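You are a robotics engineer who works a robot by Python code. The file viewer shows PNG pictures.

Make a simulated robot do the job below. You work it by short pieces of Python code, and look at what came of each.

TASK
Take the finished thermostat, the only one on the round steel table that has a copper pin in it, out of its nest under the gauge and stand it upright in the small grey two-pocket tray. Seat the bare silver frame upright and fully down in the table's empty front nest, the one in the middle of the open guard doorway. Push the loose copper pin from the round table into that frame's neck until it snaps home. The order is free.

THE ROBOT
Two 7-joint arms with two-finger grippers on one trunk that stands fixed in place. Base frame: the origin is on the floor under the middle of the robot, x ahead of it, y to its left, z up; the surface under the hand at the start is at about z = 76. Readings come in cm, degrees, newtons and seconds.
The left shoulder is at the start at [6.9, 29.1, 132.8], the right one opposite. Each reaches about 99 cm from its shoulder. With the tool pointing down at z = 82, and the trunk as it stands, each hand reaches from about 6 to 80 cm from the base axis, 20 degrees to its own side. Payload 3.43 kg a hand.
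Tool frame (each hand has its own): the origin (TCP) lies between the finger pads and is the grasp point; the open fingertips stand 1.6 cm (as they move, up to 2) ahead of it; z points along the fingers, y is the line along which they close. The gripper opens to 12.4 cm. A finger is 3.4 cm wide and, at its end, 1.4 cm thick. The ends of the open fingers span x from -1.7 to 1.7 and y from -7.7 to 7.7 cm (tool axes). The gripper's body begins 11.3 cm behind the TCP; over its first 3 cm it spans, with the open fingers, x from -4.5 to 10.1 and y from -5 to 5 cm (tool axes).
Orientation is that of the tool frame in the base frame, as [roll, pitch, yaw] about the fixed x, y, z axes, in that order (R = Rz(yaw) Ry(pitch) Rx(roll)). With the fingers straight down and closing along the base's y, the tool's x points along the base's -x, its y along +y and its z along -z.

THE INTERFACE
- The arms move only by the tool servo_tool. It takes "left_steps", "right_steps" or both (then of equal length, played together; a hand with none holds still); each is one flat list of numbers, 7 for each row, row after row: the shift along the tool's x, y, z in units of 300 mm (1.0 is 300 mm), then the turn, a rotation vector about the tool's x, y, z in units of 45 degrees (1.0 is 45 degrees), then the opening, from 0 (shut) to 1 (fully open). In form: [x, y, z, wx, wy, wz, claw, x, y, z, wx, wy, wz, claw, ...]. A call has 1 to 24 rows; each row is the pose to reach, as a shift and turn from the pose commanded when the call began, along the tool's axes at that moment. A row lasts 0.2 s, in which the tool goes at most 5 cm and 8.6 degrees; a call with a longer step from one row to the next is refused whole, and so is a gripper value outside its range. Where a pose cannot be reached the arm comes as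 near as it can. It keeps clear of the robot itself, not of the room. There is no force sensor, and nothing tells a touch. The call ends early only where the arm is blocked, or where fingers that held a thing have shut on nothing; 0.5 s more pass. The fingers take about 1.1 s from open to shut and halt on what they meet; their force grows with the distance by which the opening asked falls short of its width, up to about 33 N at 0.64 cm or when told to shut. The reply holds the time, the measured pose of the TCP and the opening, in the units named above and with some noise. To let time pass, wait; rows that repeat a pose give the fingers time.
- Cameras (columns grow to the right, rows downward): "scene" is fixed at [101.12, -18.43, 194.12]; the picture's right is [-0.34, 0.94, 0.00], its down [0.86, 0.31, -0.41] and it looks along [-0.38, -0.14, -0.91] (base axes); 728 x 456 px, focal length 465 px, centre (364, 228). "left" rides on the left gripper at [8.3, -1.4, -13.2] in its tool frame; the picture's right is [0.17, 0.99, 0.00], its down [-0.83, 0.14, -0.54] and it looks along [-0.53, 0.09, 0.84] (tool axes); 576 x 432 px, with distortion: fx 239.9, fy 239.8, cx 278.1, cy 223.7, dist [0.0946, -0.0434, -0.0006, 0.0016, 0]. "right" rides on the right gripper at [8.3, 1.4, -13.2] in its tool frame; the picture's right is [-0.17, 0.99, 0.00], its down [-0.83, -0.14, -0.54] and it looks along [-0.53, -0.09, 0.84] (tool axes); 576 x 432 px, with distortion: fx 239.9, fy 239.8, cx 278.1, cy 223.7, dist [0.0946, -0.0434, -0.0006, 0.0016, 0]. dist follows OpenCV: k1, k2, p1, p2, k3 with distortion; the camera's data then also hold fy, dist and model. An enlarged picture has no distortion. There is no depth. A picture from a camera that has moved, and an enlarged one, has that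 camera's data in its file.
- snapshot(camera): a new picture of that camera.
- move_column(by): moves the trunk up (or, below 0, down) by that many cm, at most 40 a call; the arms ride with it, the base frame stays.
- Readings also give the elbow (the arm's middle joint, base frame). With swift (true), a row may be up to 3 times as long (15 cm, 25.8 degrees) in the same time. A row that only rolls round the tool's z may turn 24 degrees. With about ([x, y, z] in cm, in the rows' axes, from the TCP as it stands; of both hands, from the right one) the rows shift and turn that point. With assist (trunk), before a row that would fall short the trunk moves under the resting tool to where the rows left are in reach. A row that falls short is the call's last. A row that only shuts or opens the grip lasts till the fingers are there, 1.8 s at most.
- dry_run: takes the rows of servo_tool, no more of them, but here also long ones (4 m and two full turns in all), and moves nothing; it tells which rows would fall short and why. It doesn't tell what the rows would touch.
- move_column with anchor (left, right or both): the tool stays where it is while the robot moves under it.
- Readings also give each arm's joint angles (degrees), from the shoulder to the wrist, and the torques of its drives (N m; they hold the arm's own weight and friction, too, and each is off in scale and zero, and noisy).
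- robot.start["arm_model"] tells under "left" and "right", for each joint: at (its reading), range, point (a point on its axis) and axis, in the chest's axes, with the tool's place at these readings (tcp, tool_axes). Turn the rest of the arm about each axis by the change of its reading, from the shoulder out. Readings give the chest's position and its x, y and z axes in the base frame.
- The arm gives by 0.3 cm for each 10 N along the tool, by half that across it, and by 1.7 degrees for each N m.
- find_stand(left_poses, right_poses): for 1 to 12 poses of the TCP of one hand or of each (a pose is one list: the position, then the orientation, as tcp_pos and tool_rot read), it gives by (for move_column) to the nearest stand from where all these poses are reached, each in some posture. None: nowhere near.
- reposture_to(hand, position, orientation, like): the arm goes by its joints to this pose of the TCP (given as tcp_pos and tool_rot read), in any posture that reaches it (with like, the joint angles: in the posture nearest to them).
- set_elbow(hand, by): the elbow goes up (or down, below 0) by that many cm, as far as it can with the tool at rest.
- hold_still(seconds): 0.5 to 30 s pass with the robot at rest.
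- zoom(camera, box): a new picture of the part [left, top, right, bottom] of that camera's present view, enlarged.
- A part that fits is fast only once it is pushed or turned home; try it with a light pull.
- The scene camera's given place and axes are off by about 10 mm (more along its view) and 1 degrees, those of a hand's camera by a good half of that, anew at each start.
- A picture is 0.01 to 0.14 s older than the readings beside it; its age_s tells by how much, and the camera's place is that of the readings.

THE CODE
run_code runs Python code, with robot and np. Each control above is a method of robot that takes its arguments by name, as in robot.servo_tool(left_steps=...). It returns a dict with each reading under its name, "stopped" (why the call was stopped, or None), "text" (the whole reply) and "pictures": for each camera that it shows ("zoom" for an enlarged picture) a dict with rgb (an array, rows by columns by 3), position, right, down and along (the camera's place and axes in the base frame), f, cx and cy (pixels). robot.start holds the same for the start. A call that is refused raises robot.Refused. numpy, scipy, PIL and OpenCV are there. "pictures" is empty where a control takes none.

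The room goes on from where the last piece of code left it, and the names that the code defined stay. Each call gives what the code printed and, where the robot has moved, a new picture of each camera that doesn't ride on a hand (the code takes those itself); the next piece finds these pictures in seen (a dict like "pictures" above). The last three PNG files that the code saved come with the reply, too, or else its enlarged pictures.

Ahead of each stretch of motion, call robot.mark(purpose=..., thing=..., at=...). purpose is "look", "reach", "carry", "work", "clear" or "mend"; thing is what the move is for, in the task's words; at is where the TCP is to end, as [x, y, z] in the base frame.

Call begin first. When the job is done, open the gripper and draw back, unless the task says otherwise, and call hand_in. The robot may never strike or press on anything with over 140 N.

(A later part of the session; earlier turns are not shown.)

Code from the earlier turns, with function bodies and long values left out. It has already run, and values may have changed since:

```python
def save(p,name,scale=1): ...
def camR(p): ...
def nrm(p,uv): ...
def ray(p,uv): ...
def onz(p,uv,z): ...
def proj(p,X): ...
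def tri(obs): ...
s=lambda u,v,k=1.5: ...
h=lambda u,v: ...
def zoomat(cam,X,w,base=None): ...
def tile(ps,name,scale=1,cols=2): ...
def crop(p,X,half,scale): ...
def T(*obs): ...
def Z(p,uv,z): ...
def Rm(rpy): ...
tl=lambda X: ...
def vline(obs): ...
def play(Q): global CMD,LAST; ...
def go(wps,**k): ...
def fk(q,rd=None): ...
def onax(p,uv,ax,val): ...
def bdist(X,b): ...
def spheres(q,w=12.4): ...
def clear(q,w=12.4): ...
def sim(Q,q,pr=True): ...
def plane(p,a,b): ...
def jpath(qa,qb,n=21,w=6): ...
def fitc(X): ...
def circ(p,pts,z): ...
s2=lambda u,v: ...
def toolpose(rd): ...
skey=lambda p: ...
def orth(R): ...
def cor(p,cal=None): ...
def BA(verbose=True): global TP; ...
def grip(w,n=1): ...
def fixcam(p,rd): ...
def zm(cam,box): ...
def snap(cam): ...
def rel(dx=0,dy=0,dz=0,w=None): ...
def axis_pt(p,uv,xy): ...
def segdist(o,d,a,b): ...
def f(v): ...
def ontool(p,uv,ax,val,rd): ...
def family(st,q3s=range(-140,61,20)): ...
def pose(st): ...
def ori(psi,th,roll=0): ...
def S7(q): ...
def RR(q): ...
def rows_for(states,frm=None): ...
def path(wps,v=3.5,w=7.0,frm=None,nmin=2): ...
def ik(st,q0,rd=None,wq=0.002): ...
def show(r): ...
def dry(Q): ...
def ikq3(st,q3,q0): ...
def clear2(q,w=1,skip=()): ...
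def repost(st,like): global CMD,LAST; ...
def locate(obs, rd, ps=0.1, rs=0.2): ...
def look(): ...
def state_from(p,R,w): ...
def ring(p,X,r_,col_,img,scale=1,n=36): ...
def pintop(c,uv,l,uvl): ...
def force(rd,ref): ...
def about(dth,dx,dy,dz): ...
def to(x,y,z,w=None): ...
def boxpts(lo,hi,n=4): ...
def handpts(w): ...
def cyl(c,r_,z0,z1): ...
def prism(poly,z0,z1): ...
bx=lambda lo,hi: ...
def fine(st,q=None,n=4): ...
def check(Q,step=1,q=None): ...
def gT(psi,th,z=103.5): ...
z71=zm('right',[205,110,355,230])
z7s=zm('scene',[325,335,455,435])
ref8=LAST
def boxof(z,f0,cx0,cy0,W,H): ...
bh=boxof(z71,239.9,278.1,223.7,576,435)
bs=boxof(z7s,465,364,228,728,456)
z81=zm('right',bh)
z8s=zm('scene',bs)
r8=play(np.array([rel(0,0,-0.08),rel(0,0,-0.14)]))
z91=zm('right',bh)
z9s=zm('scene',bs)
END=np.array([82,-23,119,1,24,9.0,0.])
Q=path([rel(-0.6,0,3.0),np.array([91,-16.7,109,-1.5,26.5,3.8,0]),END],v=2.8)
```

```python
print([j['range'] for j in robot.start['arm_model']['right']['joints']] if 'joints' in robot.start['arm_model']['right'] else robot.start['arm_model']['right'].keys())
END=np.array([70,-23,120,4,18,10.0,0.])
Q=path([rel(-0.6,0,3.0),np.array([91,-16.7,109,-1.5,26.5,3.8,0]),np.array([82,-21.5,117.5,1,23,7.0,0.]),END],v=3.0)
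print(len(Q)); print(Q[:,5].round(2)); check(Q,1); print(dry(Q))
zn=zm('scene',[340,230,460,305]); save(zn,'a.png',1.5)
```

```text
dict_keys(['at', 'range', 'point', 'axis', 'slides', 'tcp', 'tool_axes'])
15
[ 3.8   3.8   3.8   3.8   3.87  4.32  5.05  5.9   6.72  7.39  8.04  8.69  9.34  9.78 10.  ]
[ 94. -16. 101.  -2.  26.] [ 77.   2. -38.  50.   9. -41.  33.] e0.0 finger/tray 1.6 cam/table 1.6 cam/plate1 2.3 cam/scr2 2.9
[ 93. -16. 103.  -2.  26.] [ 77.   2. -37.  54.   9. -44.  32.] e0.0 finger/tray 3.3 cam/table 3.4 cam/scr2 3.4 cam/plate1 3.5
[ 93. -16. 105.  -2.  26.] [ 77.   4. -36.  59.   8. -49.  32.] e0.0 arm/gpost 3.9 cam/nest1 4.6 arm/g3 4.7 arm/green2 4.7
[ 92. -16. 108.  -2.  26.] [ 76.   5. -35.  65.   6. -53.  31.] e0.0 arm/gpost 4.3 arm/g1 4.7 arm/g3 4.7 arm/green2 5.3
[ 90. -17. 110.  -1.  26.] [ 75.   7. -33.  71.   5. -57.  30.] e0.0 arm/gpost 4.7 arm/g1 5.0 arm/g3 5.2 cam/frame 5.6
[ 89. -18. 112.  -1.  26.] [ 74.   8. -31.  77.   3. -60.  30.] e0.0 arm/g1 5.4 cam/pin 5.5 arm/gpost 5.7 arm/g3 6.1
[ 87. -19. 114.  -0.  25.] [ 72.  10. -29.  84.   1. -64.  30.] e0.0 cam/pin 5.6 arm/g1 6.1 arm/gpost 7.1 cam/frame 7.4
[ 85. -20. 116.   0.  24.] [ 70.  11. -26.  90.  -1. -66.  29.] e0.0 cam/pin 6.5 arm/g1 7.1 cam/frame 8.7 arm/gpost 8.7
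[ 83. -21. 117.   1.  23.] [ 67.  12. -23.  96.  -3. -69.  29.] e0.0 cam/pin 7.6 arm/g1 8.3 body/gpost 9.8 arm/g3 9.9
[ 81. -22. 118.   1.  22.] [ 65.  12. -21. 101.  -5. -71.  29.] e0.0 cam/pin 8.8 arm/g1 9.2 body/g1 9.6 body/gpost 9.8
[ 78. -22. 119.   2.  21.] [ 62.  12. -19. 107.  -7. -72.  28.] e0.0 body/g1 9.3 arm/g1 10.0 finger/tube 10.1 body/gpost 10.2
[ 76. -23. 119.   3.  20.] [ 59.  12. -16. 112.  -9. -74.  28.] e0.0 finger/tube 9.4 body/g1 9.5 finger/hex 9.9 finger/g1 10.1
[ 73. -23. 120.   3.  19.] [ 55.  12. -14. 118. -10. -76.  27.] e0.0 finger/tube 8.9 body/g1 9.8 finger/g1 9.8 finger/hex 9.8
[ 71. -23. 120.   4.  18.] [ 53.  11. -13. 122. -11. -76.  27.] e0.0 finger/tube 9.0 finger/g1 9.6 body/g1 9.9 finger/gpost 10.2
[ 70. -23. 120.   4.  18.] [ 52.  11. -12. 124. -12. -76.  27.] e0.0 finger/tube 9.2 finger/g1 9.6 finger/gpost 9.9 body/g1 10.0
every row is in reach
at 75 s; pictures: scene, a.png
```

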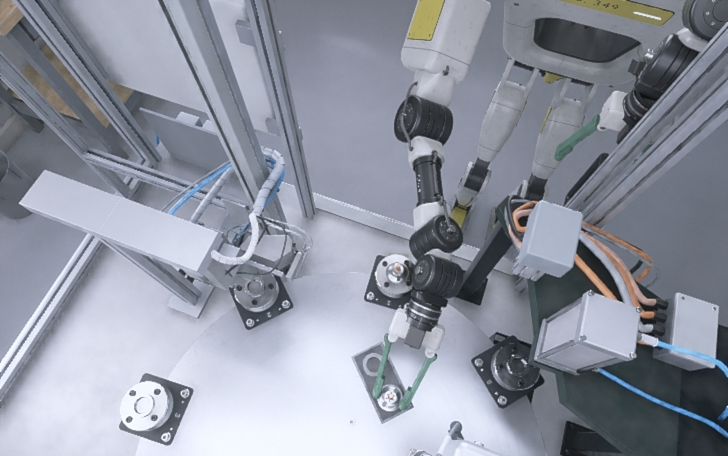

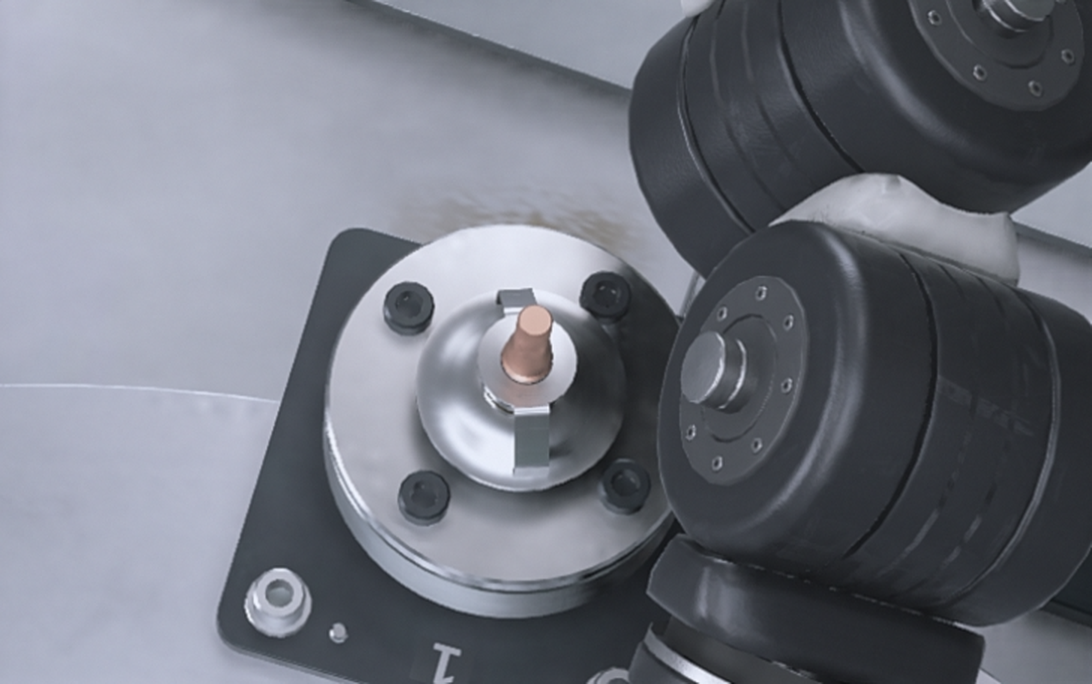

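```python
rg=robot.start['arm_model']['right']['range']; print(rg)
assert rg[5][0]<-80 and rg[3][1]>128
robot.mark(purpose="clear",thing="finished thermostat",at=END[:3].tolist())
Q[4,5]=3.8
r10=play(Q)
zA=zm('scene',bs); zB=zm('scene',[340,230,460,305]); 
save(zA,'a.png',1.5); save(zB,'b.png',1.5); pC=snap('right'); save(pC,'c.png',2)
```

```text
[[-66.0, 170.0], [-23.0, 147.0], [-147.0, 147.0], [2.0, 144.0], [-84.0, 84.0], [-115.0, 115.0], [-172.0, 172.0]]
t 78.7 stopped None tcp [69.94, -23.2, 120.02] err [-0.06 -0.2   0.02] rot err [0.12 0.11 0.18] w 9.79
  q [51.0, 9.8, -10.5, 124.2, -13.3, -76.4, 26.1] tau [18.94, 1.42, 3.12, 6.84, 0.62, 0.93, 0.04] elbow [26.83, -35.06, 100.53] chest [4.99, -0.09, 133.58]
at 79 s; pictures: scene, a.png, b.png, c.png
```

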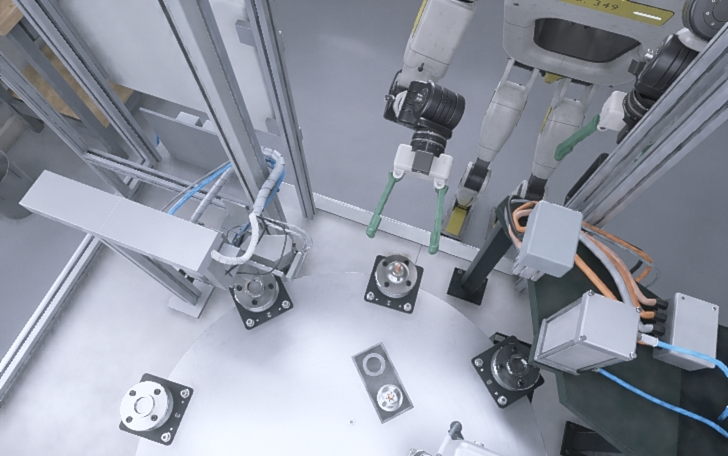

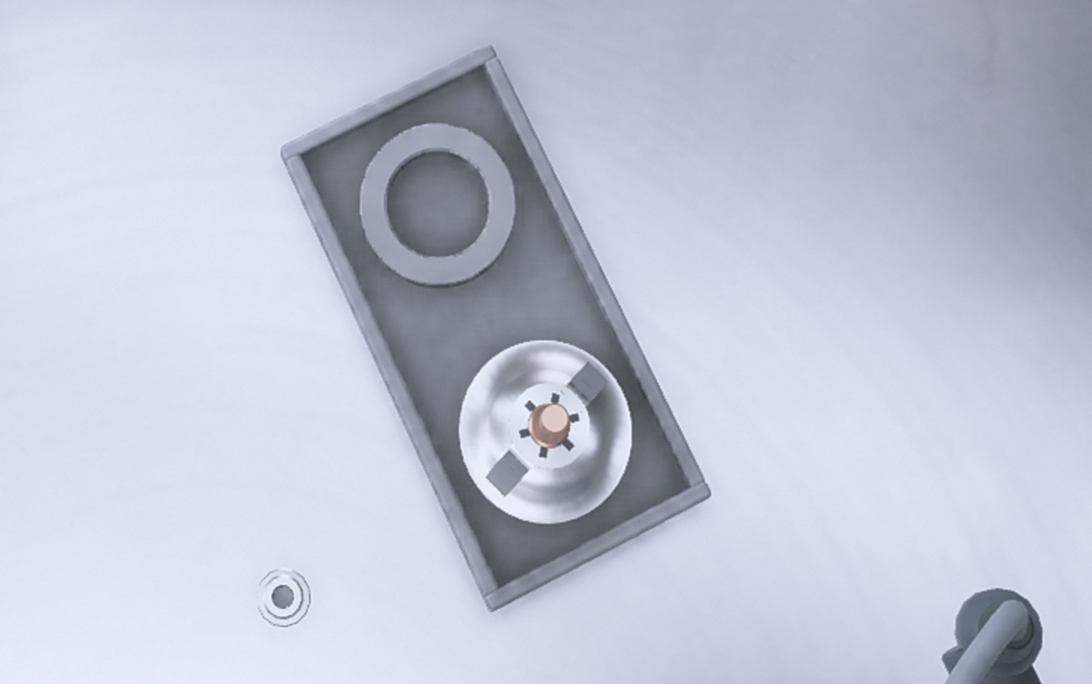

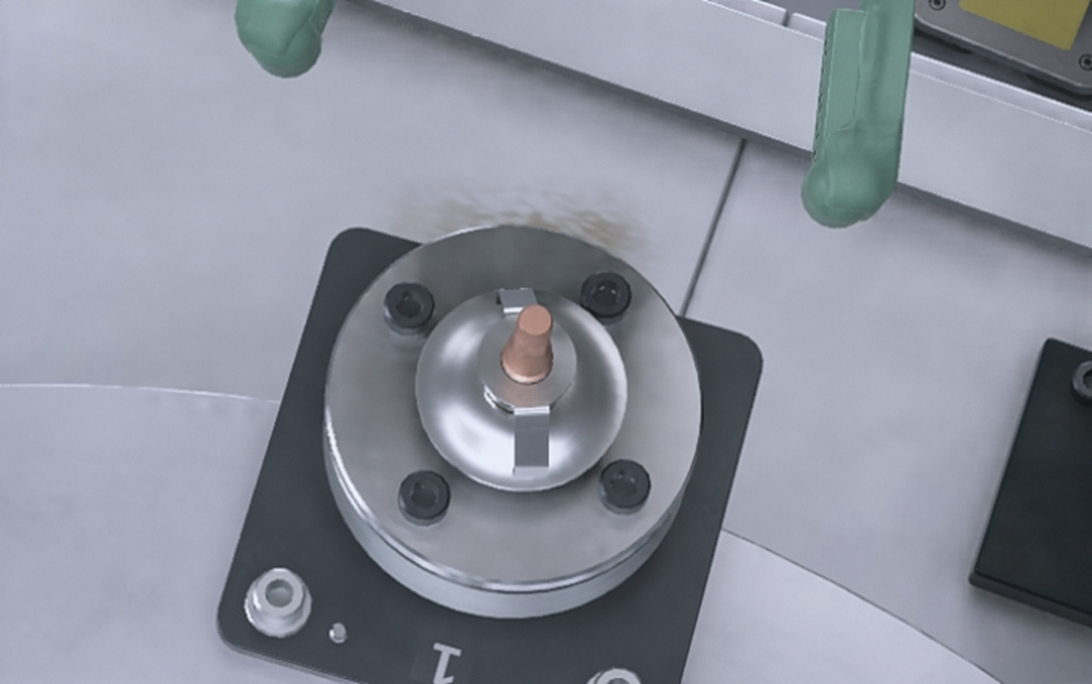

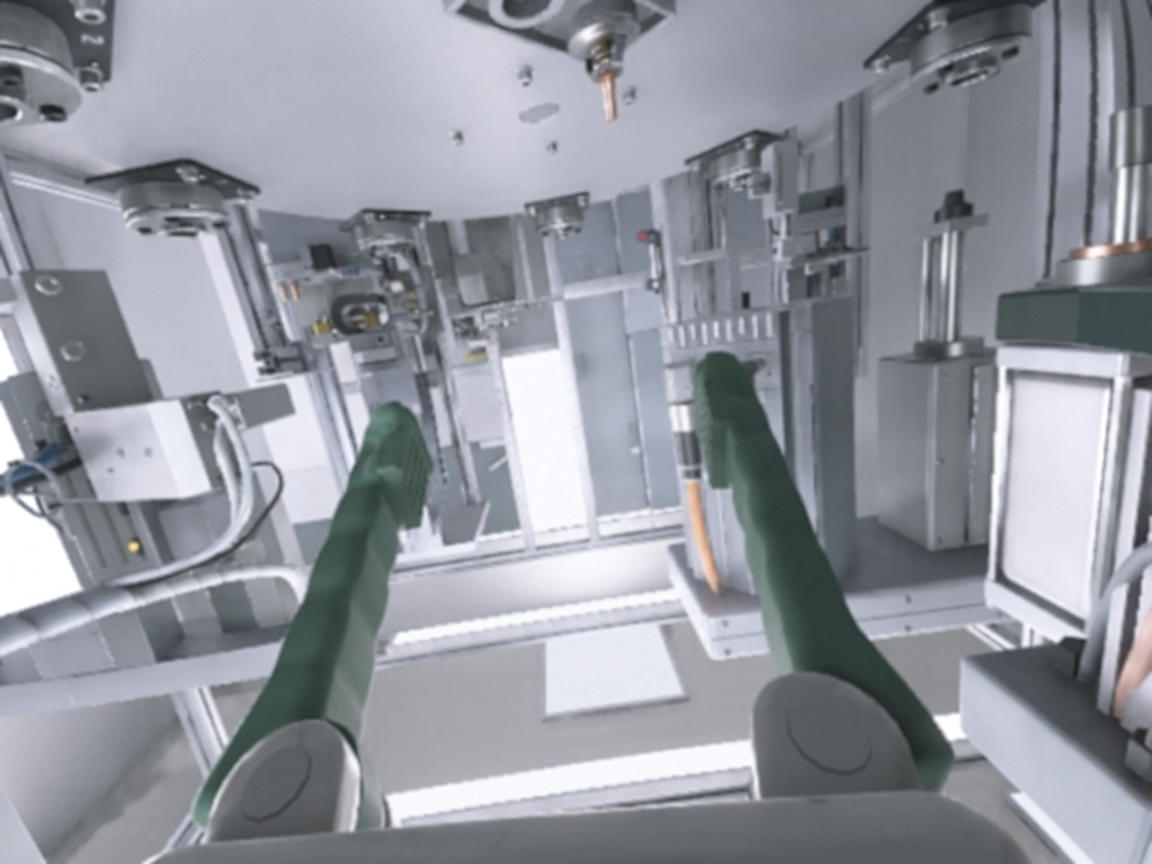

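```python
from PIL import Image
a=robot.start['pictures']['scene']['rgb']; b=robot.snapshot(camera='scene')['pictures']['scene']['rgb']
d=np.clip(np.abs(a.astype(int)-b.astype(int))*3,0,255).astype(np.uint8)
Image.fromarray(np.vstack([a,b,d])).save('a.png')
```

```text
at 79 s; pictures: a.png
```

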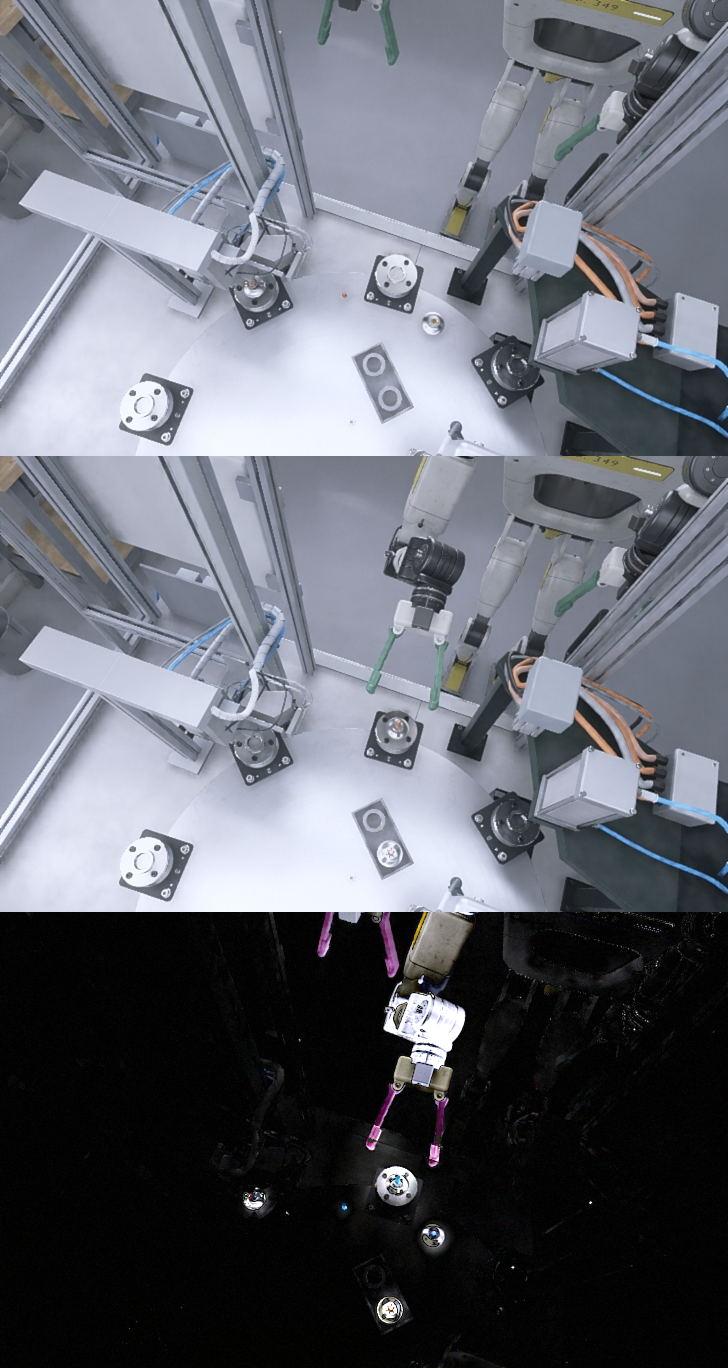

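Request:
hand_in()

```text
Handed in.
```

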